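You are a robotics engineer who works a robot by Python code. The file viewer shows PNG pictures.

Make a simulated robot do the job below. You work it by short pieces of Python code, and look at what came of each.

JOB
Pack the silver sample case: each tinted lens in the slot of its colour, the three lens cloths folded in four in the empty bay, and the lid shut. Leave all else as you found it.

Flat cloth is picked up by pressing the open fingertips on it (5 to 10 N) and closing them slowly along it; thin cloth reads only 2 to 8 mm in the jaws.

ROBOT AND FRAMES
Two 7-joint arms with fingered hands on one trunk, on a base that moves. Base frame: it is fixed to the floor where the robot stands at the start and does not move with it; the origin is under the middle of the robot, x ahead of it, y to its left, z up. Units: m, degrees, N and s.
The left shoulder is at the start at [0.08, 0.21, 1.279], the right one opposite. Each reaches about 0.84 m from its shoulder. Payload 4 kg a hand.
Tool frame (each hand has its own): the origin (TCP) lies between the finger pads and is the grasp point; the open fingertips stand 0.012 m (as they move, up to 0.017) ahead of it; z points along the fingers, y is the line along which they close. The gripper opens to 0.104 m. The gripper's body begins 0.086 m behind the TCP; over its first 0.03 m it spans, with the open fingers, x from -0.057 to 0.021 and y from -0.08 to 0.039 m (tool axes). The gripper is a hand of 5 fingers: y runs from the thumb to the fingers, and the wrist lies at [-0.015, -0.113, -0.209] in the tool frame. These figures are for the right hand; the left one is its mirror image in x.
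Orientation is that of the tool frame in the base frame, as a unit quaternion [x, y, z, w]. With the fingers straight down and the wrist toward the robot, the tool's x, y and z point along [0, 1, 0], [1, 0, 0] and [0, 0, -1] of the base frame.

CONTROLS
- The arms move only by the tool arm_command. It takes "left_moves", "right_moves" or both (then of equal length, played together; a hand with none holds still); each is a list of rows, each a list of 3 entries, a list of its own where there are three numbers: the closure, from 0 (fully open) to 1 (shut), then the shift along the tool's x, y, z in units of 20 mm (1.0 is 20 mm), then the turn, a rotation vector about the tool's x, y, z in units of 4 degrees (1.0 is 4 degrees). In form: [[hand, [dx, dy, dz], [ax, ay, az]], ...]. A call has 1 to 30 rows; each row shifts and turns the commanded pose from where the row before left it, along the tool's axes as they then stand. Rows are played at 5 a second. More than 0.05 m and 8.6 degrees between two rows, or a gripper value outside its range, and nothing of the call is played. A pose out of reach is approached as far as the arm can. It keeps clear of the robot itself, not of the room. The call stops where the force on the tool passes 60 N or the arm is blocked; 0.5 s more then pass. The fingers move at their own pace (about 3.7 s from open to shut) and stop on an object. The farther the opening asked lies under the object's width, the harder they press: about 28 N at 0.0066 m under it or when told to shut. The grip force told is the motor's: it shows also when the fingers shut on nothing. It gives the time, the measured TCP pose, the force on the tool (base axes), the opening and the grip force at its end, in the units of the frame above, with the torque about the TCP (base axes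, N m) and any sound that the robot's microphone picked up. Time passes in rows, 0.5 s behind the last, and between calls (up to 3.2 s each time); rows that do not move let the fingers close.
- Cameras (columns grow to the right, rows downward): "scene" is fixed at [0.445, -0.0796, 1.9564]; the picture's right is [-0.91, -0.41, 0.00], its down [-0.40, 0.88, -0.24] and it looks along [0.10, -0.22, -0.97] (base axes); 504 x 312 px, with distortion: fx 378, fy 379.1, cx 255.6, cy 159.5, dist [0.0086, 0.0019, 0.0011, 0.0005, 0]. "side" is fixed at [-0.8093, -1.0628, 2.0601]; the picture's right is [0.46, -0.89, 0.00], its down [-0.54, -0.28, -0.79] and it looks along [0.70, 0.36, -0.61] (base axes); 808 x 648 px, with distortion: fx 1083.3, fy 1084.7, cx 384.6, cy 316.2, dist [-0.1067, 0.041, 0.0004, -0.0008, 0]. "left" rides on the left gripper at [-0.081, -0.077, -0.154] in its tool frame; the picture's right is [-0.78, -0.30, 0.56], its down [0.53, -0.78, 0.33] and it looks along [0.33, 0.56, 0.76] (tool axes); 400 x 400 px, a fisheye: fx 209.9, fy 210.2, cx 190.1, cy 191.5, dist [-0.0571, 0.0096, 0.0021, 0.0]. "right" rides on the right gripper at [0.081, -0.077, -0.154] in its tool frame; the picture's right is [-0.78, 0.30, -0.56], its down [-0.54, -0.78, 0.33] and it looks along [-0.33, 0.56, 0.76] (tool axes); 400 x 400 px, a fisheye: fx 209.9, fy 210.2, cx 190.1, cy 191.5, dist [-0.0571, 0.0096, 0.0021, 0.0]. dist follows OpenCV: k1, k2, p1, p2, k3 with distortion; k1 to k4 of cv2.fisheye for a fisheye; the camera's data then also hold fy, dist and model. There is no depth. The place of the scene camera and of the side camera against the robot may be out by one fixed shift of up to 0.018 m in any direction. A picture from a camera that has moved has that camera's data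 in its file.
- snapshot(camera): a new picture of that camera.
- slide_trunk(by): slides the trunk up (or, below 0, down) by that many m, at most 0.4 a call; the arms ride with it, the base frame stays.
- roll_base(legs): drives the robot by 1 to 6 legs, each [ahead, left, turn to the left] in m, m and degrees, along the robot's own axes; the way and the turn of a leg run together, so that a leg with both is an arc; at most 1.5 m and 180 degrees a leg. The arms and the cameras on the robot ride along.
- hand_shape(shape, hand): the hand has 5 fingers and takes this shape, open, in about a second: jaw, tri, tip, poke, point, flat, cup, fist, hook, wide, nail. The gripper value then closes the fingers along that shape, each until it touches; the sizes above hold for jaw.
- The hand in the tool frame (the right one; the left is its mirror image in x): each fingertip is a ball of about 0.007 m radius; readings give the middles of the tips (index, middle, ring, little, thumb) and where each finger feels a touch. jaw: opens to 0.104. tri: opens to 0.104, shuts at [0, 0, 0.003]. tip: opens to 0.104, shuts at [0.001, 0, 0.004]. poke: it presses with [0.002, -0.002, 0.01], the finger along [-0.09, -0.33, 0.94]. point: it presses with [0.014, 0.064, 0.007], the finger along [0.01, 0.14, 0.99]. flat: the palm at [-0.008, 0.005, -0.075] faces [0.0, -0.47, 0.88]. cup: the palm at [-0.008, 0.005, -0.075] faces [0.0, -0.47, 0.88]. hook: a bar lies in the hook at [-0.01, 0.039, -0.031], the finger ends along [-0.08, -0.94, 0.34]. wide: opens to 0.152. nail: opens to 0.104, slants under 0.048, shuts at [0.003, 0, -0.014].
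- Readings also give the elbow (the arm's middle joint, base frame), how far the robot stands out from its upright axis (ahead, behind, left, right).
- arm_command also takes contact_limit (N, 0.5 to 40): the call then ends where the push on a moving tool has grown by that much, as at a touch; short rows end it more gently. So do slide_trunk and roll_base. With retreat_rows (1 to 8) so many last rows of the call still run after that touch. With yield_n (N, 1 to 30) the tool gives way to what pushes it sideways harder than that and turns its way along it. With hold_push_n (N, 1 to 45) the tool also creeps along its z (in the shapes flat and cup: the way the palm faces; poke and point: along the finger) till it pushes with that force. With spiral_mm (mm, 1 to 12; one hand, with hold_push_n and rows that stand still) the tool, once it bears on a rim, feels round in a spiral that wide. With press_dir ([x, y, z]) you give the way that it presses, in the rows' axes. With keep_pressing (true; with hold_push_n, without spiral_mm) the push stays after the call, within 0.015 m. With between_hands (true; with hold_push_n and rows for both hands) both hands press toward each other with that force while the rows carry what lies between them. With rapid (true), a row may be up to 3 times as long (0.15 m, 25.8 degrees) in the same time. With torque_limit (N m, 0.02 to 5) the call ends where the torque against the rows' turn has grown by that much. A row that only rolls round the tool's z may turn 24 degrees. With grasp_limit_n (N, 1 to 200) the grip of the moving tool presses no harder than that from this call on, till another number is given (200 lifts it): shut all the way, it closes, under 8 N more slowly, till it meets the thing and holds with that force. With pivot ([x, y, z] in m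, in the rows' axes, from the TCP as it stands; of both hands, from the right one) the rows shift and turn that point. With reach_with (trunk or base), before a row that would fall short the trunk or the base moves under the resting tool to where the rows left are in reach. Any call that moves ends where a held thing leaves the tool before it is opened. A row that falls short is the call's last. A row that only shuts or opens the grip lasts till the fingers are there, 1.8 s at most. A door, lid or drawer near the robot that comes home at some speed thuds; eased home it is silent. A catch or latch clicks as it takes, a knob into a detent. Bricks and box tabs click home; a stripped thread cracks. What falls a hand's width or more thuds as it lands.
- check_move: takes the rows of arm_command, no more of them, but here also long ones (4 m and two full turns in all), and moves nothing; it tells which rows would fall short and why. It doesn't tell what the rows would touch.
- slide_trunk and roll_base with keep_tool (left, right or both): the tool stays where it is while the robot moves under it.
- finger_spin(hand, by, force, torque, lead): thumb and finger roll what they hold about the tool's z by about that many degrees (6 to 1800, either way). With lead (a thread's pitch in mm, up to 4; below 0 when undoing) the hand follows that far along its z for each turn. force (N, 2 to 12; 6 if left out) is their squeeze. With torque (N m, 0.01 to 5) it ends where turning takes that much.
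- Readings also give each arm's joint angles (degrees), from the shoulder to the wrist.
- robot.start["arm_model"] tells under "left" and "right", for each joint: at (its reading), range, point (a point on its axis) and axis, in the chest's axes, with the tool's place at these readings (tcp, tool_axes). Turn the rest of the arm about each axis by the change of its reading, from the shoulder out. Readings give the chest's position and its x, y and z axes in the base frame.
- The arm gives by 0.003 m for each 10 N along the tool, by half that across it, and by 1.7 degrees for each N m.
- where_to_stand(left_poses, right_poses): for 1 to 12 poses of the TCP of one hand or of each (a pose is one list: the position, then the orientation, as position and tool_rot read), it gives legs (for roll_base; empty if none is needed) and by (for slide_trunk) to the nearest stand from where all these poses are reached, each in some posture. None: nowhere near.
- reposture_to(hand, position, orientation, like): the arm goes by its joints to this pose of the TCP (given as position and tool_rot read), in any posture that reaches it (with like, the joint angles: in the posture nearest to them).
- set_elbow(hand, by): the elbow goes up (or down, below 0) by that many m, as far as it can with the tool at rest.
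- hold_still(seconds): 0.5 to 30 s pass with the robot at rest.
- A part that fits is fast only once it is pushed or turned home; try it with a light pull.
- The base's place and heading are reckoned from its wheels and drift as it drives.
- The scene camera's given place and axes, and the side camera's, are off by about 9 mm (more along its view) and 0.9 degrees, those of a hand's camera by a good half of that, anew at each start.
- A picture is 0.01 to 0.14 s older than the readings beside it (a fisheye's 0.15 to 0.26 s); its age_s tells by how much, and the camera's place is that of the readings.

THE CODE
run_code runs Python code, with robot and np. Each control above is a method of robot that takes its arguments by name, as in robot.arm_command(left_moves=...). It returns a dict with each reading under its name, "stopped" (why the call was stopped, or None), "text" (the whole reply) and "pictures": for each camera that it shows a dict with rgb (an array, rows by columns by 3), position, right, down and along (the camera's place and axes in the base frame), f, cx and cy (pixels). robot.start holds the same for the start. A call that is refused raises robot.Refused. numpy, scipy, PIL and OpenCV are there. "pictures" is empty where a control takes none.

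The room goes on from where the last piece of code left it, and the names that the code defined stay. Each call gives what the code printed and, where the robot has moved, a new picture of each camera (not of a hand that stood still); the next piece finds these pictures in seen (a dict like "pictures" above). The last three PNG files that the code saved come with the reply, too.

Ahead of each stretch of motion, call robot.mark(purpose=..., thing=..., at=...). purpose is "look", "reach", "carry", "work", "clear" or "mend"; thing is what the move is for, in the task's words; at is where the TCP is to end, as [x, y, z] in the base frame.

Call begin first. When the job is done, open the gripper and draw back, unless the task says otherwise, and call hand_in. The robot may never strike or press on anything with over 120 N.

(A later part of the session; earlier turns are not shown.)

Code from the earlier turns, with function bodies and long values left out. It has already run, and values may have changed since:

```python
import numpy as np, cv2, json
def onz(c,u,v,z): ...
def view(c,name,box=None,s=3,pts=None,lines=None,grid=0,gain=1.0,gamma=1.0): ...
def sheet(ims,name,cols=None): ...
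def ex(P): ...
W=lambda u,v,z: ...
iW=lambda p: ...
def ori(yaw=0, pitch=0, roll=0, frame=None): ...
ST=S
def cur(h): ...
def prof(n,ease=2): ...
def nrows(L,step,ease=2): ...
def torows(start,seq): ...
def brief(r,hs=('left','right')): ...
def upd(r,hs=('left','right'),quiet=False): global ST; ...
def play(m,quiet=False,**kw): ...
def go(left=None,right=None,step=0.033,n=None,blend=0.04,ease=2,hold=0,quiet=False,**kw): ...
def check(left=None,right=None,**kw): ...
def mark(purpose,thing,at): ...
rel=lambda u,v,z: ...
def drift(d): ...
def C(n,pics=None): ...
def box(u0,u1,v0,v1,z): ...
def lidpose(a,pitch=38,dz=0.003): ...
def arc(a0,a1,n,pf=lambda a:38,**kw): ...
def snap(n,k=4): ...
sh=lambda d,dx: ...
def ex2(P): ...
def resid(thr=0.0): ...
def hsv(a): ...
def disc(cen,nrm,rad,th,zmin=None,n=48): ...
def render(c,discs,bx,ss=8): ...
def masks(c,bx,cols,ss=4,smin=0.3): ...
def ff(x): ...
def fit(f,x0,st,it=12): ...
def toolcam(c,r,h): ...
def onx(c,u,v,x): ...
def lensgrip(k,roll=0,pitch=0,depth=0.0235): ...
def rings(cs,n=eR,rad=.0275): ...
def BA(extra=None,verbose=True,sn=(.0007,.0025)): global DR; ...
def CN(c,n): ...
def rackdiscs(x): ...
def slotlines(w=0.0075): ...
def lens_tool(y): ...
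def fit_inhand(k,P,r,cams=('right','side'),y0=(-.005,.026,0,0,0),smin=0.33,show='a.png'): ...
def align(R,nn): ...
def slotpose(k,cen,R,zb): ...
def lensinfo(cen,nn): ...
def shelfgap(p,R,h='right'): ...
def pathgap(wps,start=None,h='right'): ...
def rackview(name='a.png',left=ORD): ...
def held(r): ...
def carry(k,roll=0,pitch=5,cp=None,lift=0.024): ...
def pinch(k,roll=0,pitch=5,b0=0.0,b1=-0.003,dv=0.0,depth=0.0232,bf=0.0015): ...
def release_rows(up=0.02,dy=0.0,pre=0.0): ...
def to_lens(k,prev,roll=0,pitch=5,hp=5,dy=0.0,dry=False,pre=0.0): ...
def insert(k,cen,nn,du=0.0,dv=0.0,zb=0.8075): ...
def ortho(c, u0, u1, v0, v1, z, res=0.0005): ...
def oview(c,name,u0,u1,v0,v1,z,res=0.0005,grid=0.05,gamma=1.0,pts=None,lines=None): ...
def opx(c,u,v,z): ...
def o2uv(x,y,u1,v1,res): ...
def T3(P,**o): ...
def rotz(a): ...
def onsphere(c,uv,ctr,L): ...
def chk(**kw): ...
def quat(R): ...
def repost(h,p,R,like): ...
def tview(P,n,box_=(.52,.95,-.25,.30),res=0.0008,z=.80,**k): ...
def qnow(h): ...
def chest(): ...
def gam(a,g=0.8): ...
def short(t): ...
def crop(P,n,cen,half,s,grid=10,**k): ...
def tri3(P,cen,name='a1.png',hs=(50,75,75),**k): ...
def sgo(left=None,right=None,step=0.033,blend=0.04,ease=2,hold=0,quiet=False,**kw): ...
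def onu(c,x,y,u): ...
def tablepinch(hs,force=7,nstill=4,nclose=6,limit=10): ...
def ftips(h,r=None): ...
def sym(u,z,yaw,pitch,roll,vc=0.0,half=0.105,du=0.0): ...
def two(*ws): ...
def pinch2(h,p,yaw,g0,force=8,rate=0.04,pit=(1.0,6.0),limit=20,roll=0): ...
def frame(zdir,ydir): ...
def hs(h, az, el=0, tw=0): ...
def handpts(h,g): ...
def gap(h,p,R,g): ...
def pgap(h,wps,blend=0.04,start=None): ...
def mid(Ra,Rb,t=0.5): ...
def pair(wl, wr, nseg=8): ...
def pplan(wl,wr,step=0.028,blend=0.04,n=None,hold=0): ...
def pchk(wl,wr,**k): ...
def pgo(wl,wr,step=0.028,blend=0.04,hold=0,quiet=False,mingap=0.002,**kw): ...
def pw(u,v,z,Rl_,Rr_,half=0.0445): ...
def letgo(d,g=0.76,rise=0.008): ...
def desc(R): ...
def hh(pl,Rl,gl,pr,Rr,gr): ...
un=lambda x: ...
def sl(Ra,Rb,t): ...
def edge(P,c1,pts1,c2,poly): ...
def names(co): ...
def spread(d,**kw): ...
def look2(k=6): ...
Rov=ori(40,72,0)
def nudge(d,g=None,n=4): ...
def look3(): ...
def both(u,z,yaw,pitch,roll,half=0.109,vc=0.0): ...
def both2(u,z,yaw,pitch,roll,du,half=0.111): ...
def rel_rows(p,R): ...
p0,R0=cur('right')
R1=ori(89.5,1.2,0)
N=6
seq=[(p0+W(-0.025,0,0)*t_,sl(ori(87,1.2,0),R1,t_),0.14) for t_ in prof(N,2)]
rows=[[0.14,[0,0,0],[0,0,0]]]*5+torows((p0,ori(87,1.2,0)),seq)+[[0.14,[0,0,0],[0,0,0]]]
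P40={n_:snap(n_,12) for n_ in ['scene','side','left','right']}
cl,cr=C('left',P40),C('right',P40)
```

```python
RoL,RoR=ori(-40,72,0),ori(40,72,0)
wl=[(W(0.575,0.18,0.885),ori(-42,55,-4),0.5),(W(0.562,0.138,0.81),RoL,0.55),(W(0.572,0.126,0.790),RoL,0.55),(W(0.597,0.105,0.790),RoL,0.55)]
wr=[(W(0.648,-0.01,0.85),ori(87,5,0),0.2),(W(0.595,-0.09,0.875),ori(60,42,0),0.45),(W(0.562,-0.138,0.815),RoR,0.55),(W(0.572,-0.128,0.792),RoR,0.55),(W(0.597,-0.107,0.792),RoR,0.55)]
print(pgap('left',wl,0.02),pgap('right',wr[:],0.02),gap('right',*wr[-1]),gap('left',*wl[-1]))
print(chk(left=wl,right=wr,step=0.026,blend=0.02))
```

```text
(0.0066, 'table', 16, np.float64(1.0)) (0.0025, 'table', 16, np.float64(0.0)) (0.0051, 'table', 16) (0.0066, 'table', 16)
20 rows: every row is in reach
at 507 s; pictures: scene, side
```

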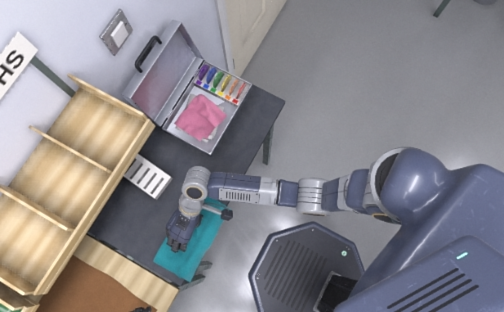

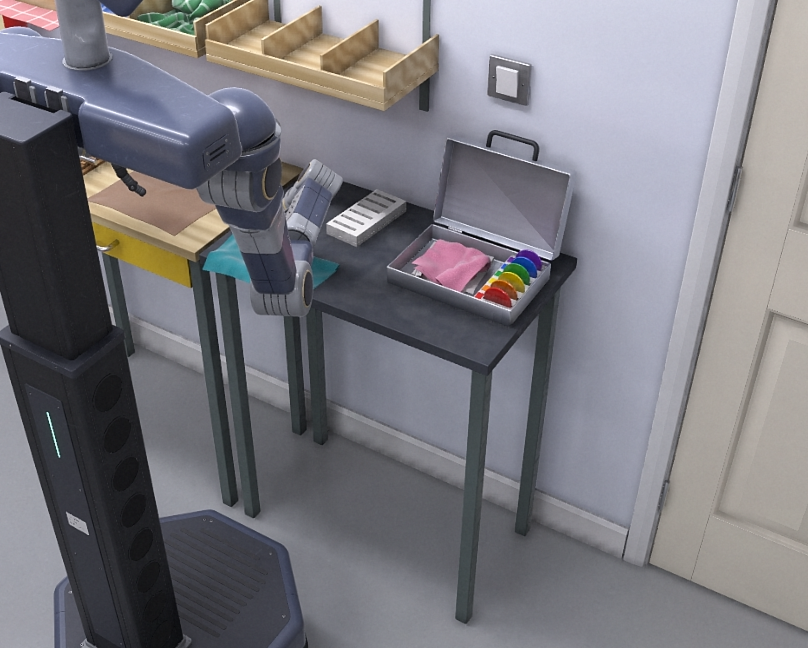

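```python
wr[0]=(wr[0][0],wr[0][1],0.14)
mark('mend','top corners of the teal lens cloth',W(0.597,-0.107,0.792))
r=sgo(left=wl,right=wr,step=0.024,blend=0.02)
P41={n_:snap(n_,6) for n_ in ['scene','left','right']}
sheet([view(C('right',P41),None,box=(120,170,240,290),s=7,gamma=0.5,grid=10),view(C('left',P41),None,box=(140,170,260,290),s=7,gamma=0.6,grid=10)],'a.png')
sheet([view(C('right',P41),None,box=(30,100,120,190),s=9,gamma=0.5,grid=10),view(C('left',P41),None,box=(275,115,365,205),s=9,gamma=0.6,grid=10)],'b.png')
```

```text
L uvz [0.5976 0.1044 0.79  ] F [-0.9 -2.9 -0.2] w 0.0473 gf 0.1 q [  69    3  -41   33  119  -96 -147] el [0.26 0.17 0.98] 
R uvz [ 0.5953 -0.108   0.7881] F [-1.8  1.3  1.5] w 0.0462 gf 0.0 q [  13   -4   -7   38  137  -83 -156] el [ 0.24 -0.26  0.98] 
 t 511.9 stopped: None {"left joints allow a turn about the tool's z of": [30.0, -310.0], "right joints allow a turn about the tool's z of": [70.0, -30.0]}
at 512 s; pictures: scene, right, left, side, a.png, b.png
```

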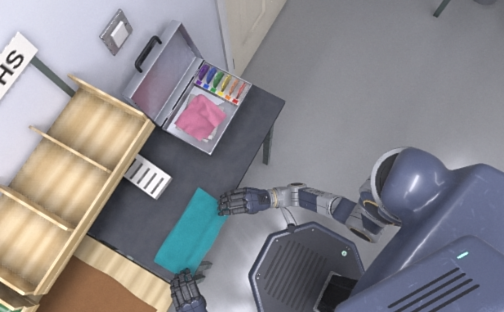

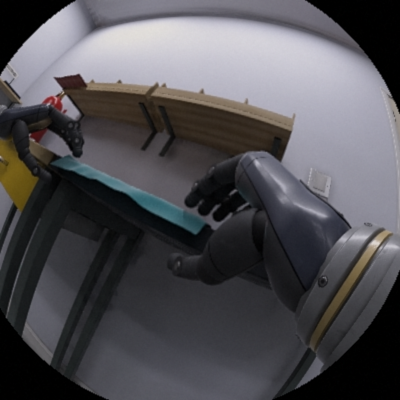

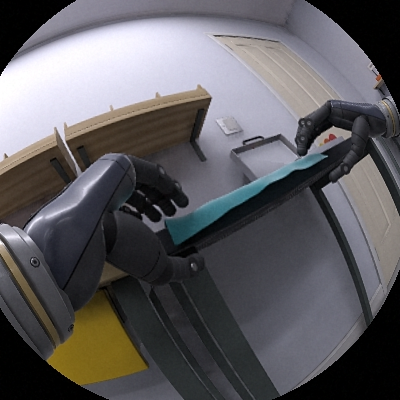

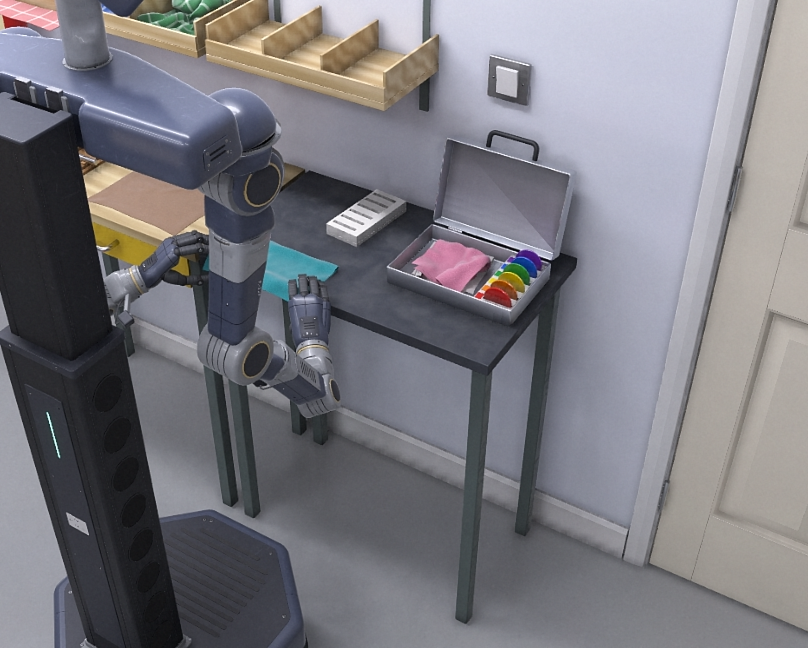

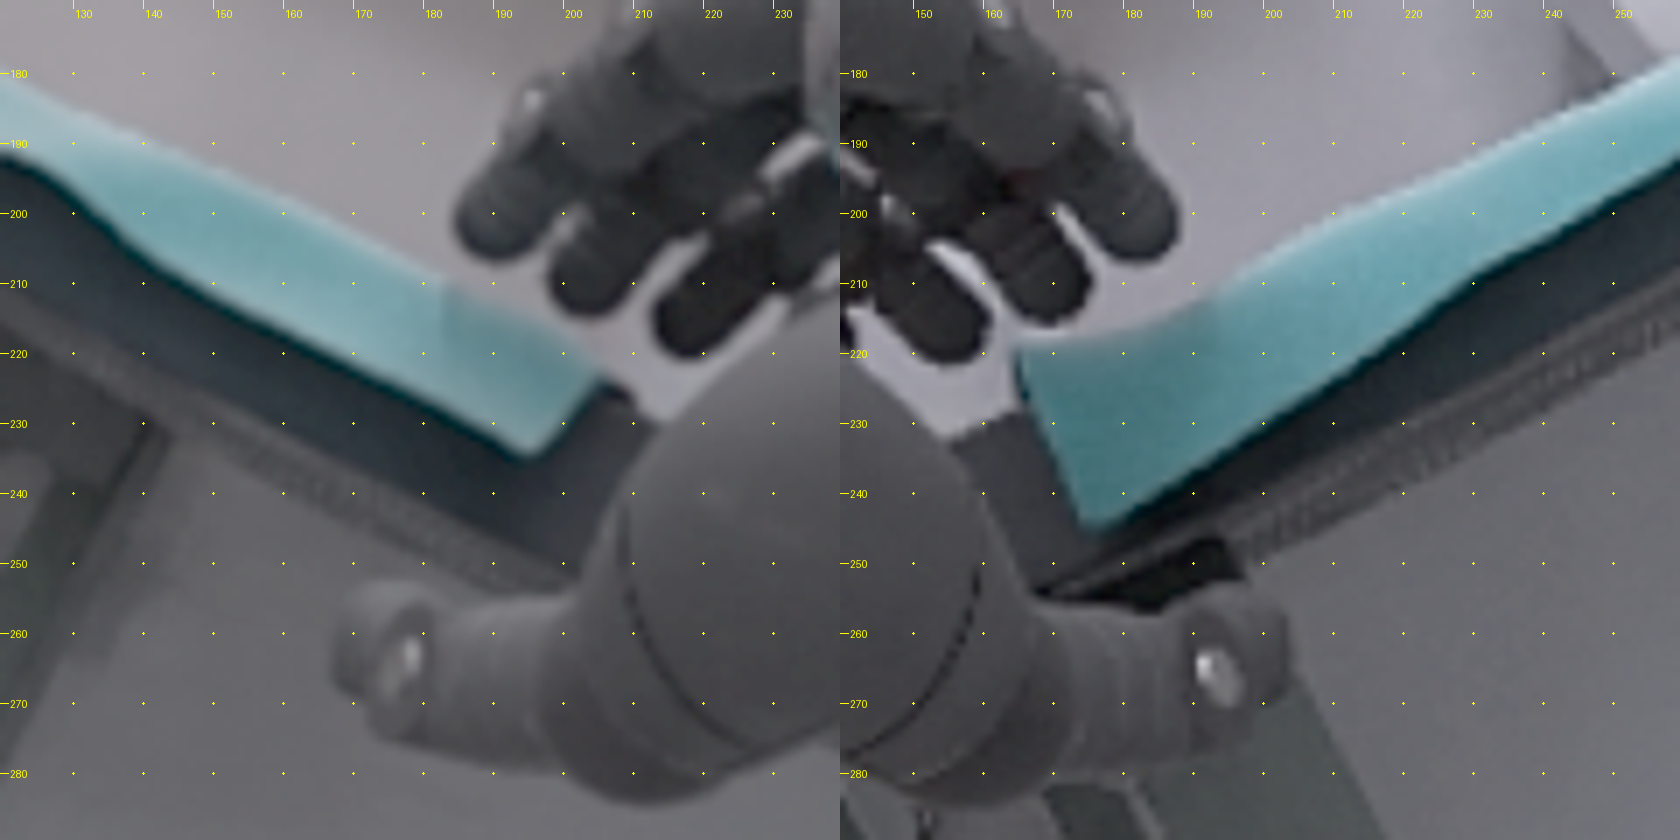

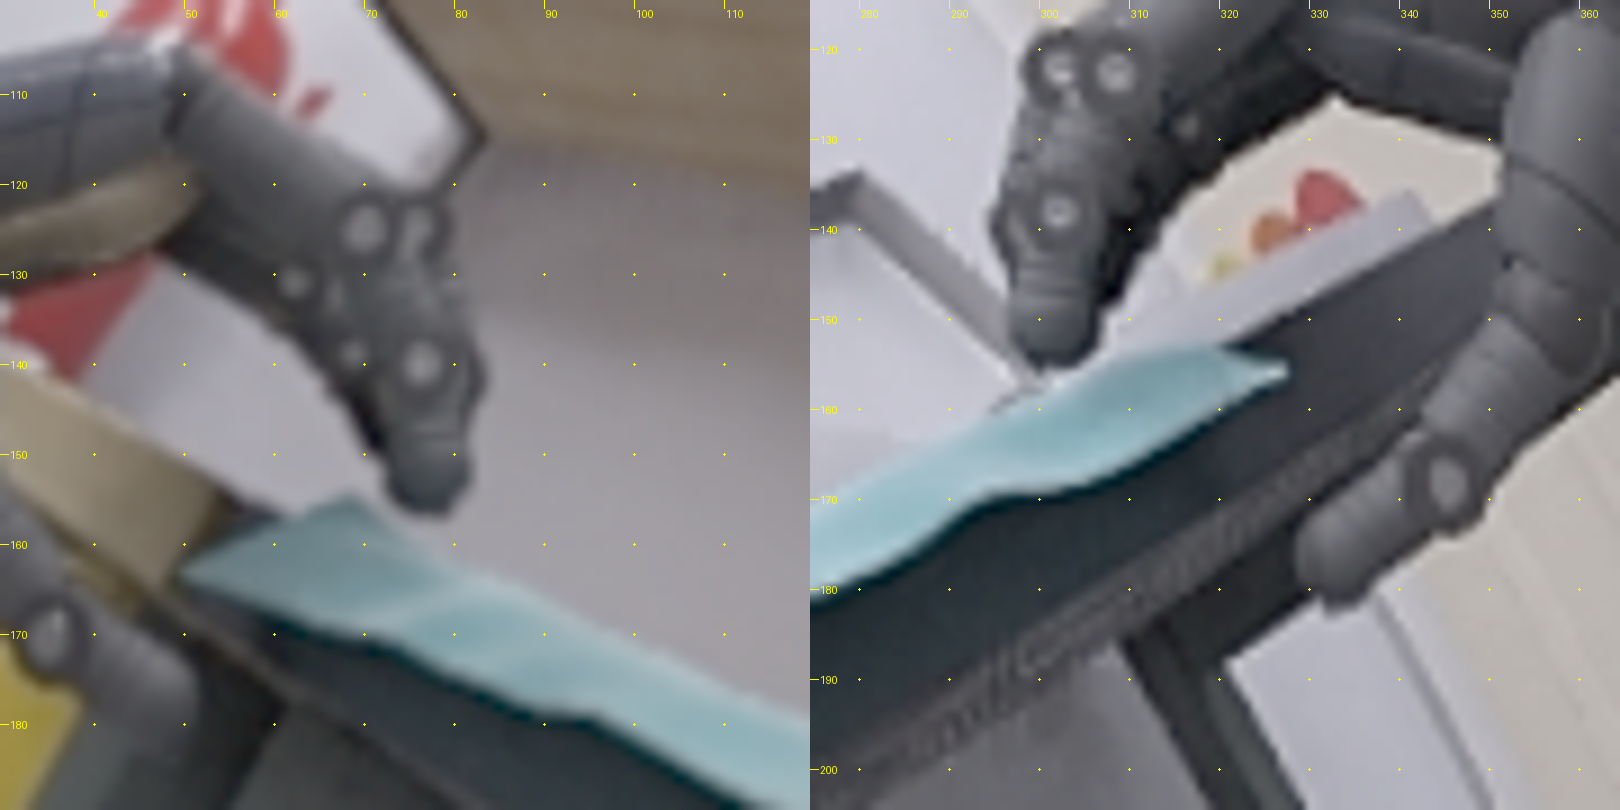

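```python
mm={}
for h,Ro,vt in (('left',RoL,0.109),('right',RoR,-0.111)):
    p0,R0=cur(h); off=lambda g_:Ro@np.array([0,-(0.052*(1-g_)+0.008),0.003])
    t0=p0+off(0.55); t1=W(0.5928,vt,0.803)
    gs=[0.6,0.65,0.70,0.75,0.80,0.85,0.90,0.95,1,1,1,1]; ts=[0.08,0.2,0.35,0.5,0.65,0.8,0.92,1,1,1,1,1]
    seq=[(t0+(t1-t0)*t_-off(g_),Ro,g_) for t_,g_ in zip(ts,gs)]
    print(h,min(gap(h,*s_) for s_ in seq),np.round(iW(seq[-1][0]),4))
    mm[h+'_moves']=torows((p0,R0),seq)
r=play(mm,grasp_limit_n=12)
print(r['left_fingertips'],r['right_fingertips'])
P42={n_:snap(n_,6) for n_ in ['scene','left','right']}
sheet([view(C('right',P42),None,box=(130,180,230,280),s=8.4,gamma=0.5,grid=10),view(C('left',P42),None,box=(145,180,245,280),s=8.4,gamma=0.6,grid=10)],'a.png')
sheet([view(C('right',P42),None,box=(30,110,110,190),s=9,gamma=0.5,grid=10),view(C('left',P42),None,box=(285,120,365,200),s=9,gamma=0.6,grid=10)],'b.png')
```

```text
left (0.0003, 'table', 16) [0.5925 0.1092 0.8115]
right (0.0005, 'table', 16) [ 0.5925 -0.1112  0.8115]
L uvz [0.5922 0.11   0.812 ] F [-3.2 -2.3  0.5] w 0.0 gf 9.0 q [  76   -2  -34   44  108  -98 -139] el [0.26 0.13 0.98] {'left_touch': [None, None, None, None, [0.0057, -0.013, 0.0131]]}
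R uvz [ 0.5918 -0.1113  0.8117] F [-3.6  1.   1.5] w 0.0 gf 11.7 q [  14   -8   -6   48  134  -81 -152] el [ 0.22 -0.25  0.99] {'right_touch': [None, None, None, None, [-0.0042, -0.0119, 0.0122]]}
 t 514.8 stopped: None {'left_mean force': [-1.72, -2.12, 0.64], 'right_mean force': [-3.38, 1.1, 1.43], "left joints allow a turn about the tool's z of": [40.0, -280.0], "right joints allow a turn about the tool's z of": [70.0, -40.0]}
[[-0.0063, 0.0031, 0.0044], [0.0114, 0.0001, 0.0046], [0.0279, -0.0006, 0.0006], [0.0435, 0.0007, -0.0127], [-0.0017, -0.0101, 0.005]] [[0.007, 0.0027, 0.004], [-0.0121, 0.0007, 0.0042], [-0.0265, -0.0005, -0.0005], [-0.0426, 0.0023, -0.0115], [0.001, -0.0096, 0.0036]]
at 516 s; pictures: scene, right, left, side, a.png, b.png
```

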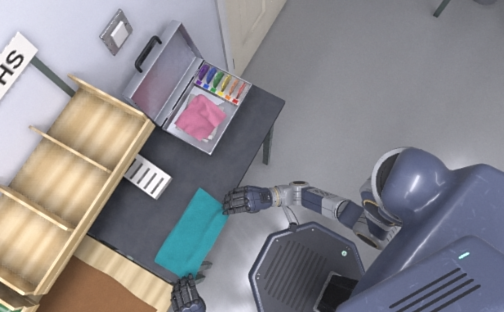

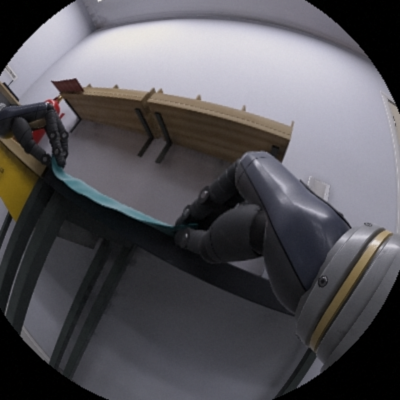

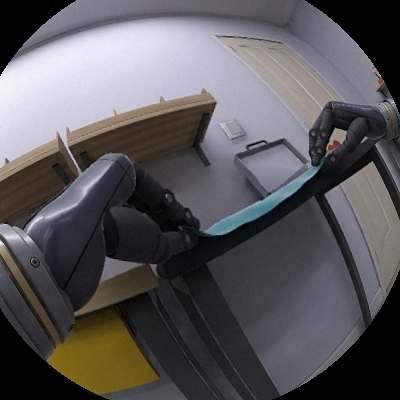

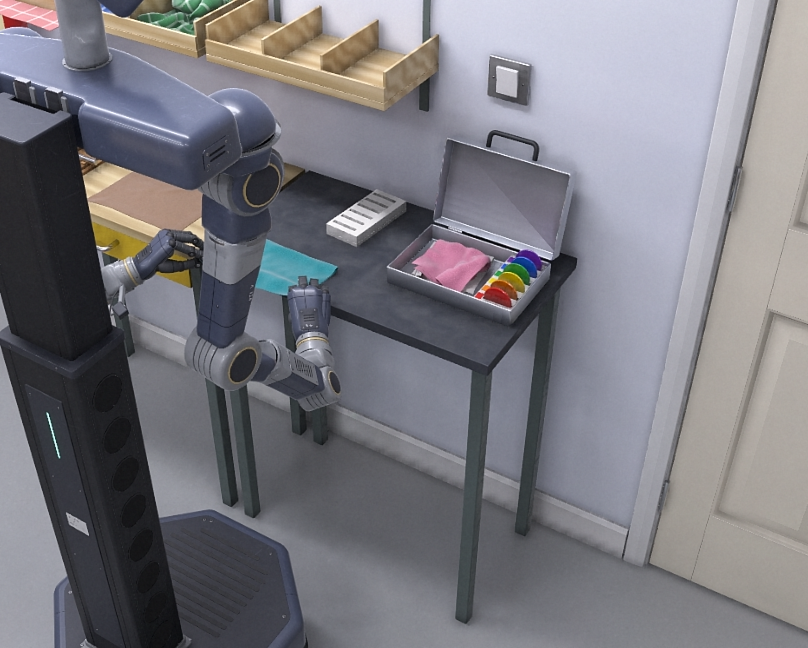

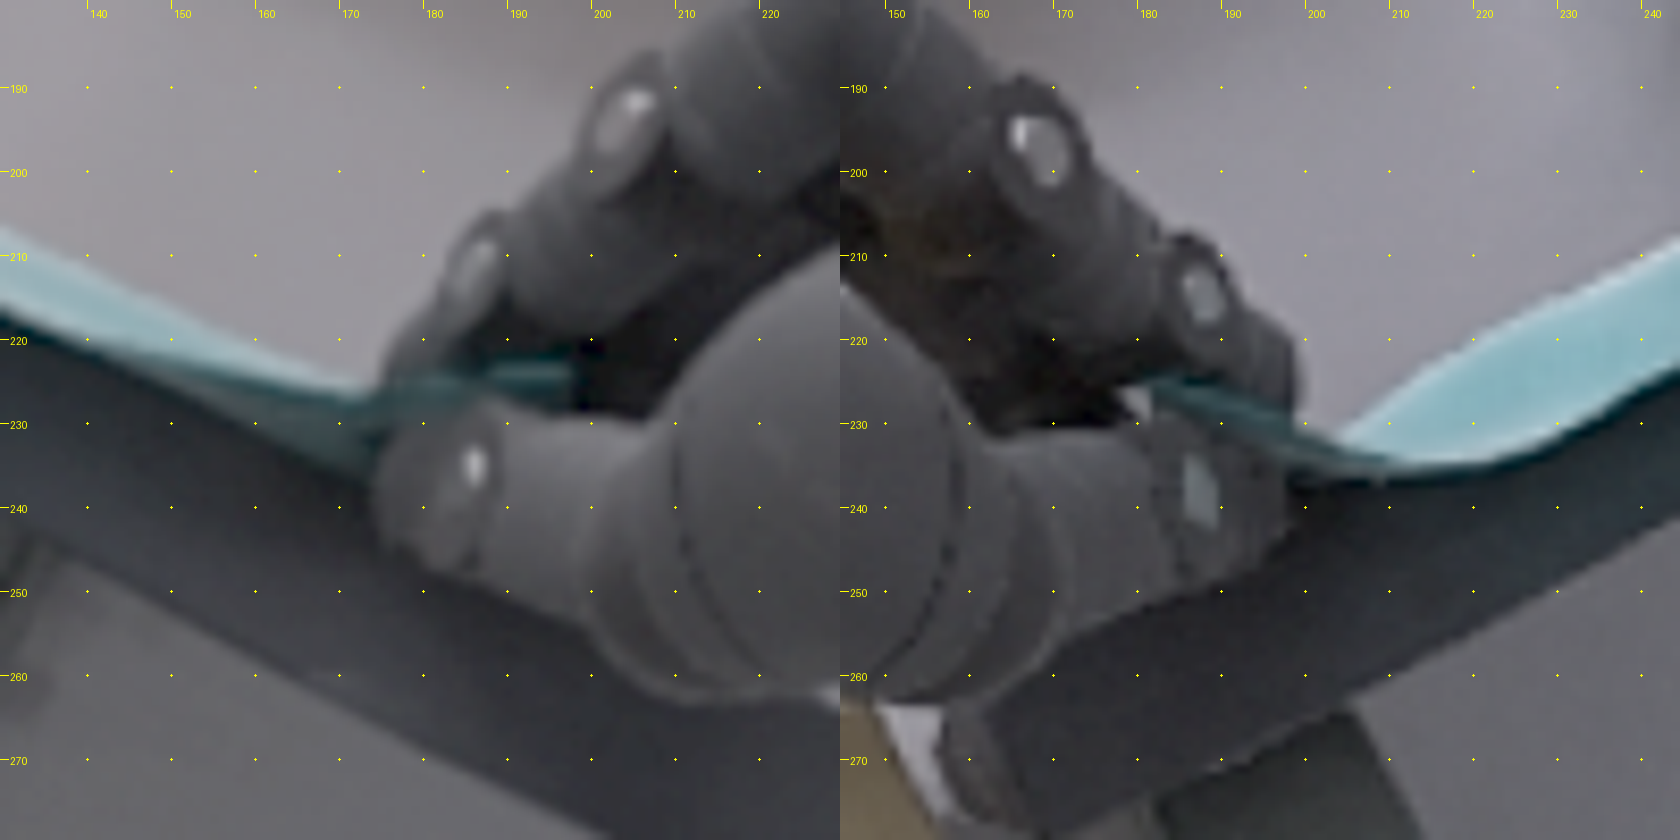

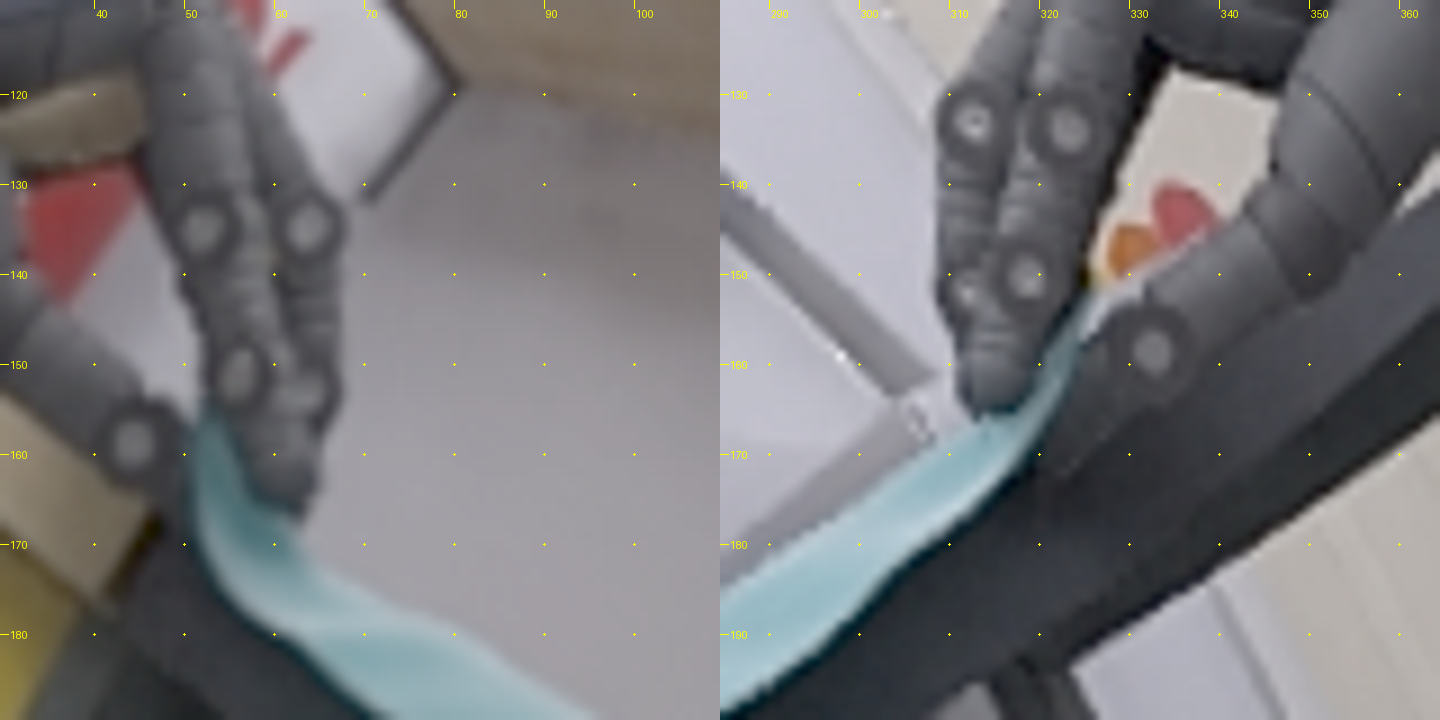

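```python
def both3(u,z,yaw,pitch,du=0.0,half=0.1105): return (W(u+du,half-0.0005,z),ori(-yaw,pitch,0)),(W(u-du,-half-0.0005,z),ori(yaw,pitch,0))
U=[both3(0.591,0.83,40,70),both3(0.625,0.868,39,60),both3(0.685,0.893,37,48,0.003)]
print(pchk([x[0] for x in U],[x[1] for x in U],step=0.016,blend=0.03))
mark('work','teal lens cloth',W(0.685,0,0.893))
r=pgo([x[0] for x in U],[x[1] for x in U],step=0.016,blend=0.03,mingap=0.0)
P43={n_:snap(n_,5) for n_ in ['scene','side','left','right']}
sheet([view(C('right',P43),None,s=2.2,gamma=0.7),view(C('left',P43),None,s=2.2,gamma=0.8)],'a.png')
sheet([tview(P43,n_,box_=(.56,.80,-.17,.17),res=0.00055,z=0.801) for n_ in ('scene','left','right')],'b.png')
```

```text
('every row is in reach', (11, np.float64(0.221), np.float64(0.2212), (0.0061, 'table', 16), (0.0061, 'table', 16)))
L uvz [0.688  0.1094 0.8926] F [-0.8 -2.3 -1.2] w 0.0 gf 5.6 q [  74   -6  -45   84   85  -65 -100] el [0.25 0.12 0.98] 
R uvz [ 0.6829 -0.1103  0.8927] F [-1.1  1.   0.4] w 0.0 gf 5.3 q [   4  -10   -3   89   96  -37 -102] el [ 0.21 -0.26  0.99] 
 t 519.7 stopped: None {"left joints allow a turn about the tool's z of": [280.0, -110.0], "right joints allow a turn about the tool's z of": [140.0, -290.0]}
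at 520 s; pictures: scene, right, left, side, a.png, b.png
```

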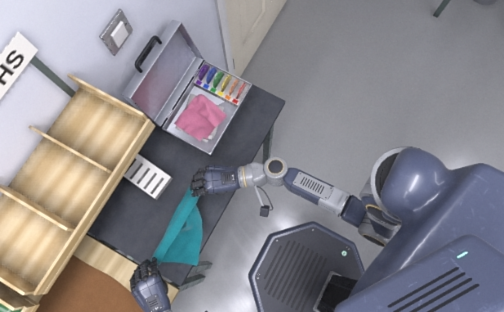

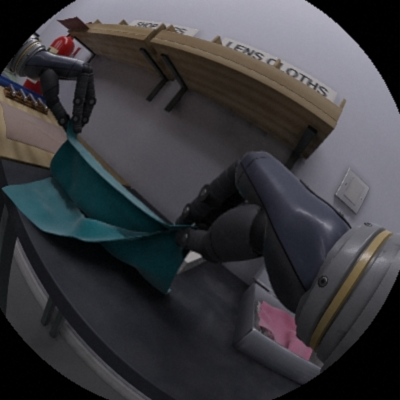

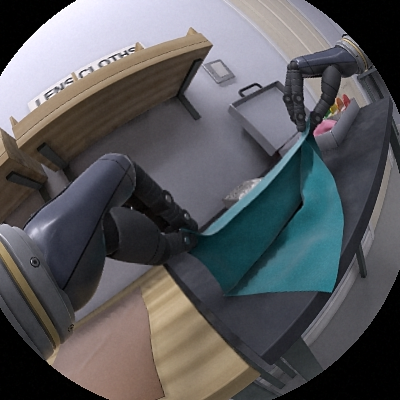

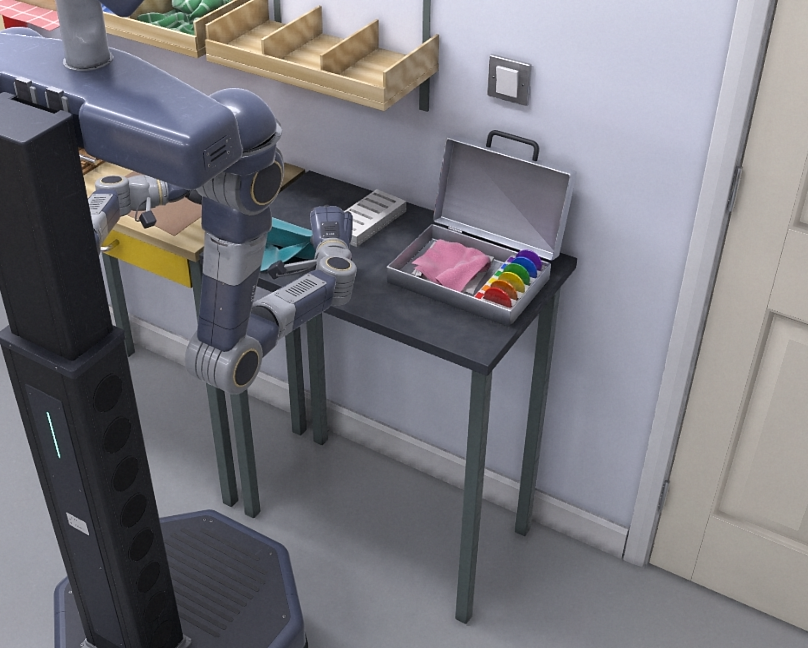

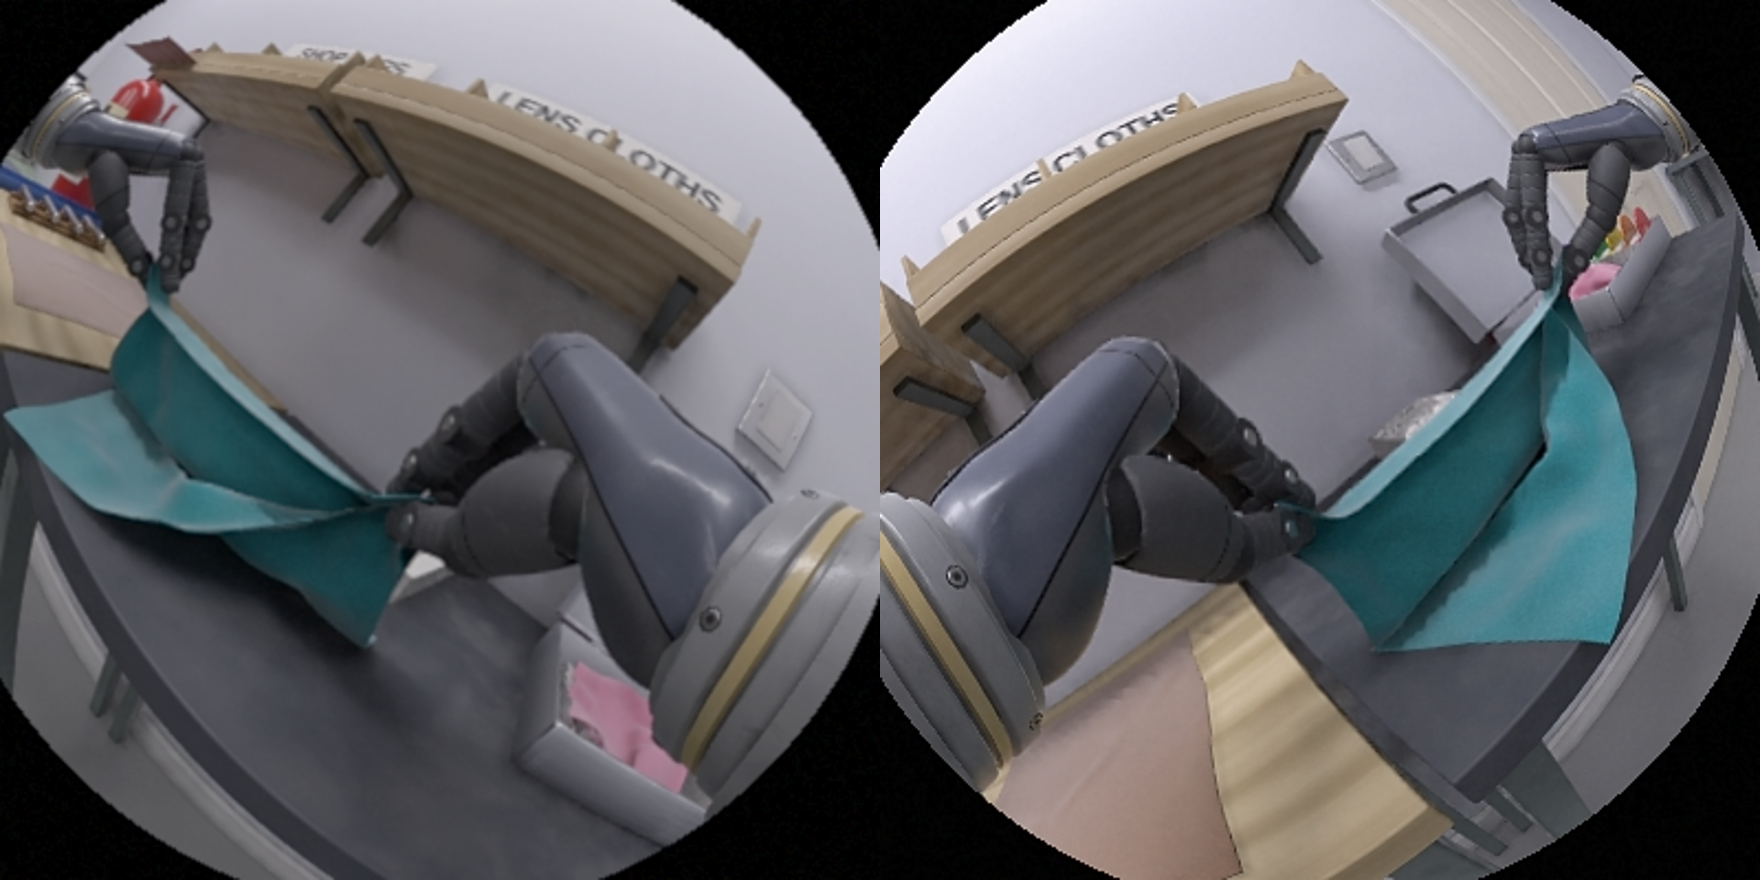

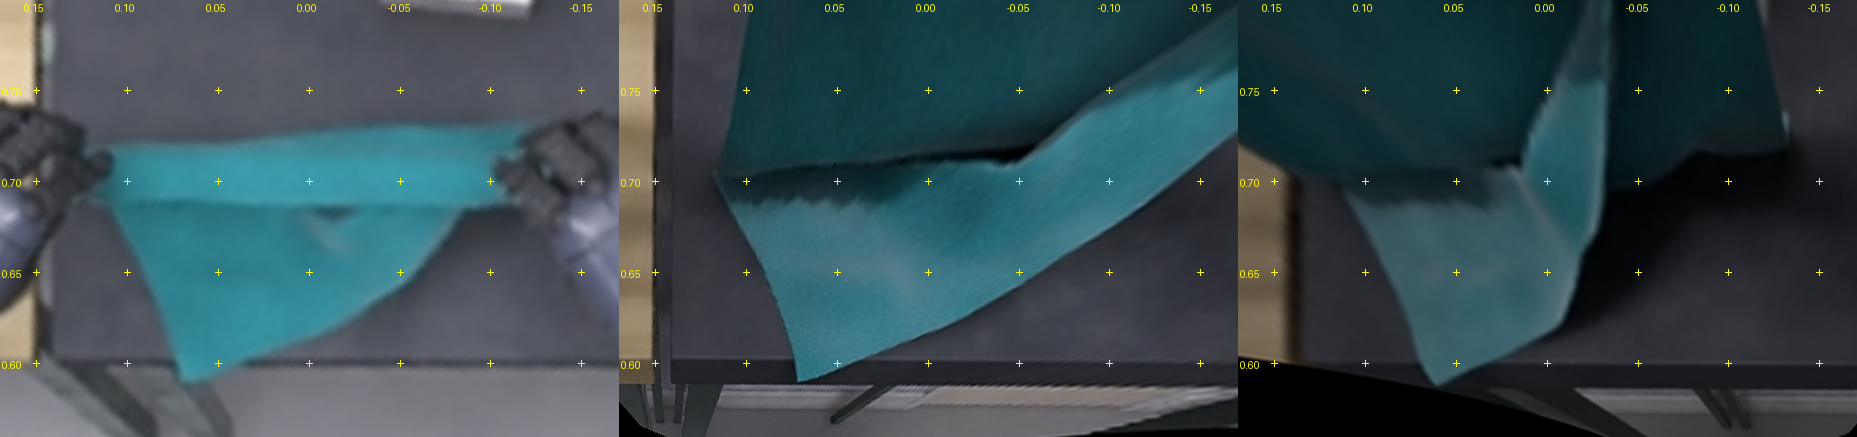

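```python
P43={n_:snap(n_,14) for n_ in ['scene','side','left','right']}
sheet([view(C('right',P43),None,box=(130,190,215,275),s=10,gamma=0.45,grid=10),view(C('left',P43),None,box=(285,105,345,175),s=12,gamma=0.6,grid=10)],'a.png')
view(C('left',P43),'b.png',box=(165,205,235,255),s=14,gamma=0.5,grid=10)
print(ST['text'][:1500])
```

```text
clock: 519.7
left_position: [0.6945, 0.0547, 0.8926]
left_tool_rot: [0.832, 0.374, 0.167, 0.374]
left_force: [-1.0, -2.2, -1.2]
left_wrist_torque: [-0.04, -0.26, 0.31]
left_width: 0.0
left_finger_force: 5.6
left_shape: jaw
left_fingertips: [[-0.0056, -0.0001, 0.0041], [0.0119, -0.0001, 0.0039], [0.0279, -0.0006, 0.0006], [0.0435, 0.0007, -0.0127], [0.0011, -0.009, 0.0038]]
left_joint angles: [73.8, -6.3, -44.8, 83.8, 85.4, -65.3, -99.6]
left_elbow: [0.258, 0.097, 0.983]
right_position: [0.6721, -0.1639, 0.8927]
right_tool_rot: [0.442, 0.799, 0.356, 0.197]
right_force: [-1.0, 1.1, 0.4]
right_wrist_torque: [-0.2, 0.12, -0.51]
right_width: 0.0
right_finger_force: 5.3
right_shape: jaw
right_fingertips: [[0.0063, 0.0044, 0.0044], [-0.0107, 0.0007, 0.0037], [-0.0265, -0.0005, -0.0005], [-0.0426, 0.0023, -0.0115], [-0.0007, -0.0076, 0.0045]]
right_joint angles: [4.3, -9.8, -3.4, 88.6, 96.0, -37.4, -102.1]
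right_elbow: [0.186, -0.273, 0.988]
left joints allow a turn about the tool's z of: [280.0, -110.0]
right joints allow a turn about the tool's z of: [140.0, -290.0]
trunk travel left (down, up): [-0.655, 0.185]
robot x, y, heading: [0.1973, -0.0661, -4.3]
stands out: [0.52, 0.27, 0.36, 0.28]
chest position: [0.194, -0.0669, 1.2796]
chest axes: [[0.9972, -0.0753, -0.0014], [0.0753, 0.9972, -0.0001], [0.0014, 0.0, 1.0]]
at 520 s; pictures: a.png, b.png
```

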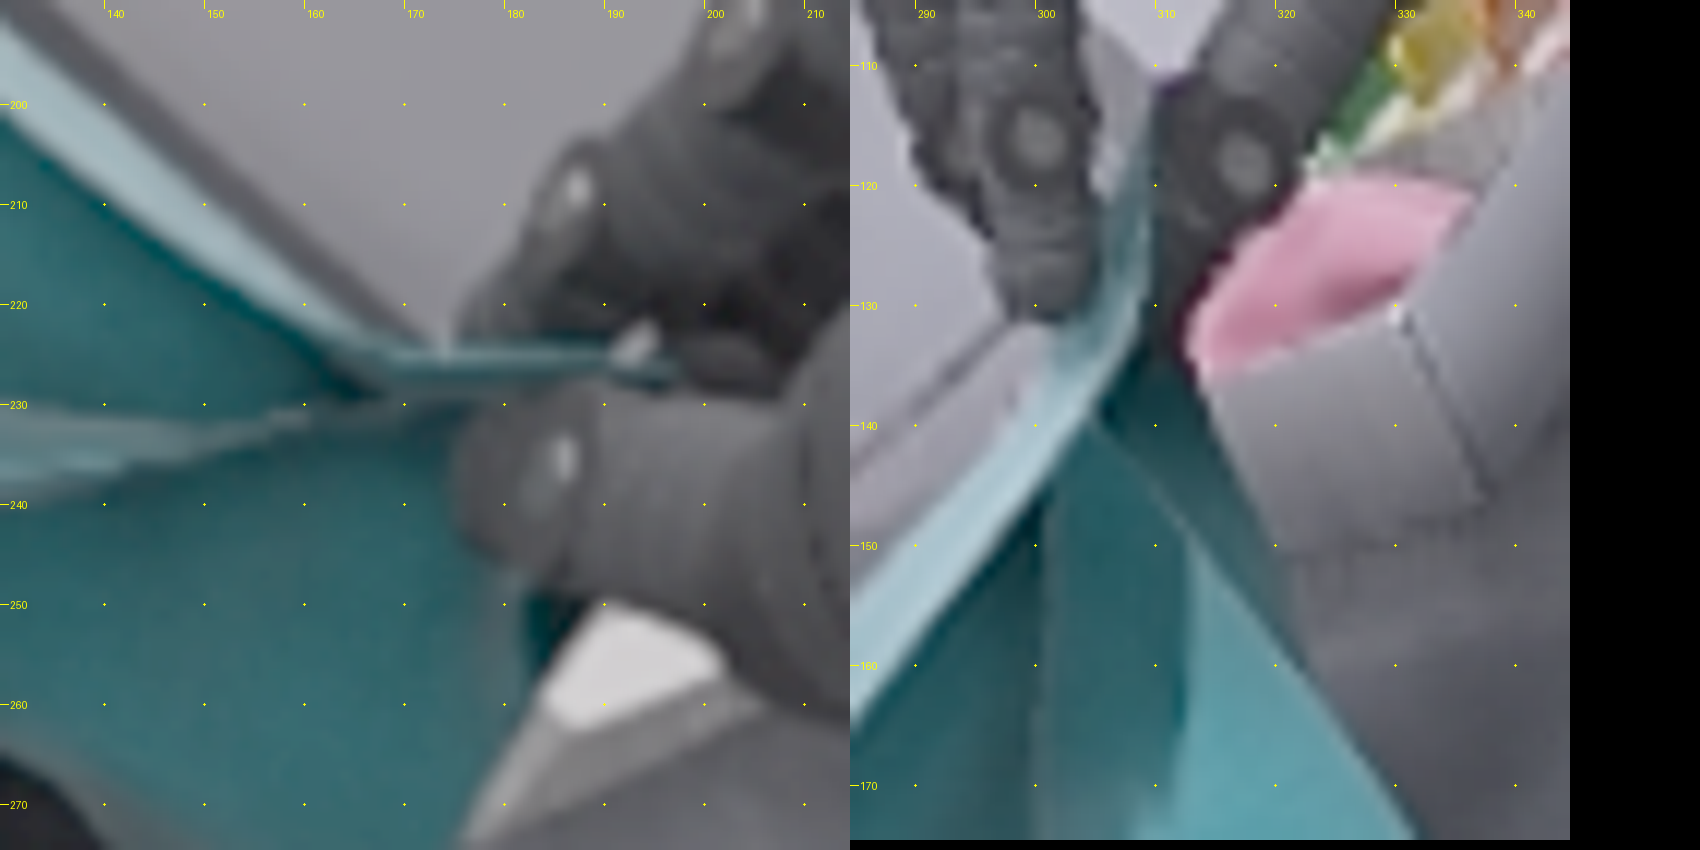

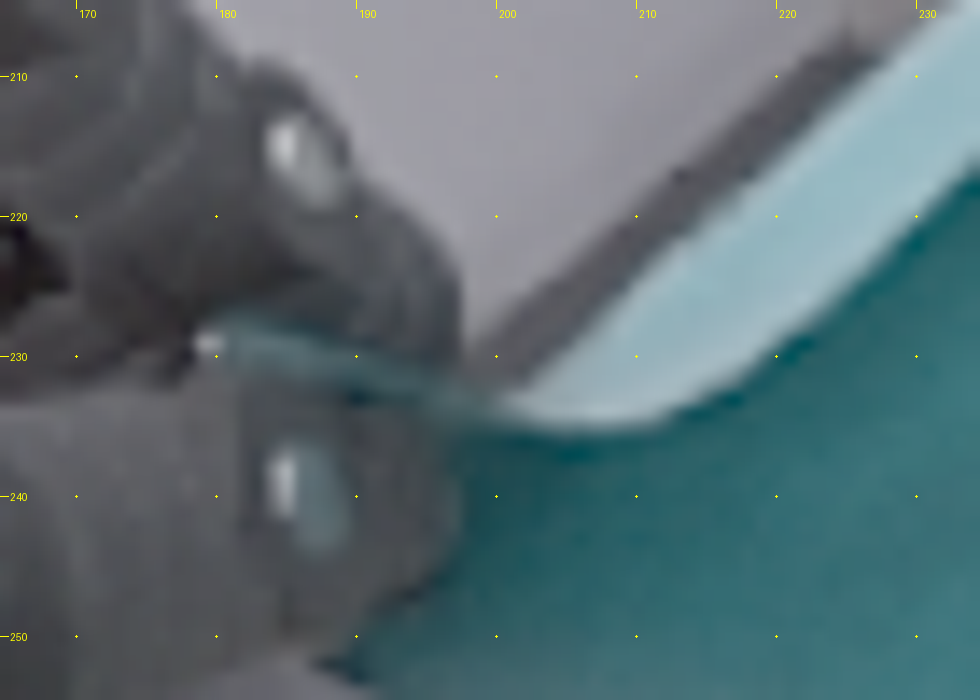

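```python
wl=[(W(0.645,0.102,0.862),ori(-39,58,0)),(W(0.607,0.093,0.836),ori(-40,66,0))]
wr=[(W(0.635,-0.11,0.855),ori(39,62,0)),(W(0.589,-0.112,0.825),Rov)]
mark('mend','stray corner of the teal lens cloth',W(0.589,-0.112,0.825))
r=pgo(wl,wr,step=0.02,blend=0.03,grasp_limit_n=12)
p0,R0=cur('right'); th0=p0+R0@np.array(ST['right_fingertips'][4])
p1=th0+W(0,0,-0.001)-Rov@np.array([0,-0.0195,0.003])
seq=[(p0+(p1-p0)*t_,Rov,g_) for t_,g_ in zip((0.1,0.35,0.65,0.9,1,1),(0.92,0.86,0.81,0.78,0.78,0.78))]
r=play({'right_moves':torows((p0,R0),seq)})
P44=look3()
```

```text
L uvz [0.6073 0.0934 0.8369] F [-0.7 -2.5  1.3] w 0.0 gf 5.2 q [  81  -11  -34   61   96  -92 -129] el [0.25 0.09 0.99] 
R uvz [ 0.5897 -0.1127  0.8256] F [-2.2  2.   2.7] w 0.0 gf 5.7 q [  14  -11   -5   54  133  -79 -149] el [ 0.2  -0.24  0.99] 
 t 521.7 stopped: None {"left joints allow a turn about the tool's z of": [70.0, -250.0], "right joints allow a turn about the tool's z of": [70.0, -50.0]}
R uvz [ 0.594  -0.1093  0.835 ] F [-0.5  0.2  1.9] w 0.0221 gf 0.0 q [  14  -12   -6   57  134  -77 -148] el [ 0.2  -0.25  0.99] 
 t 523.2 stopped: None {"right joints allow a turn about the tool's z of": [70.0, -50.0]}
thumb [ 0.5914 -0.1112  0.8161]
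at 523 s; pictures: scene, right, left, side, a.png
```

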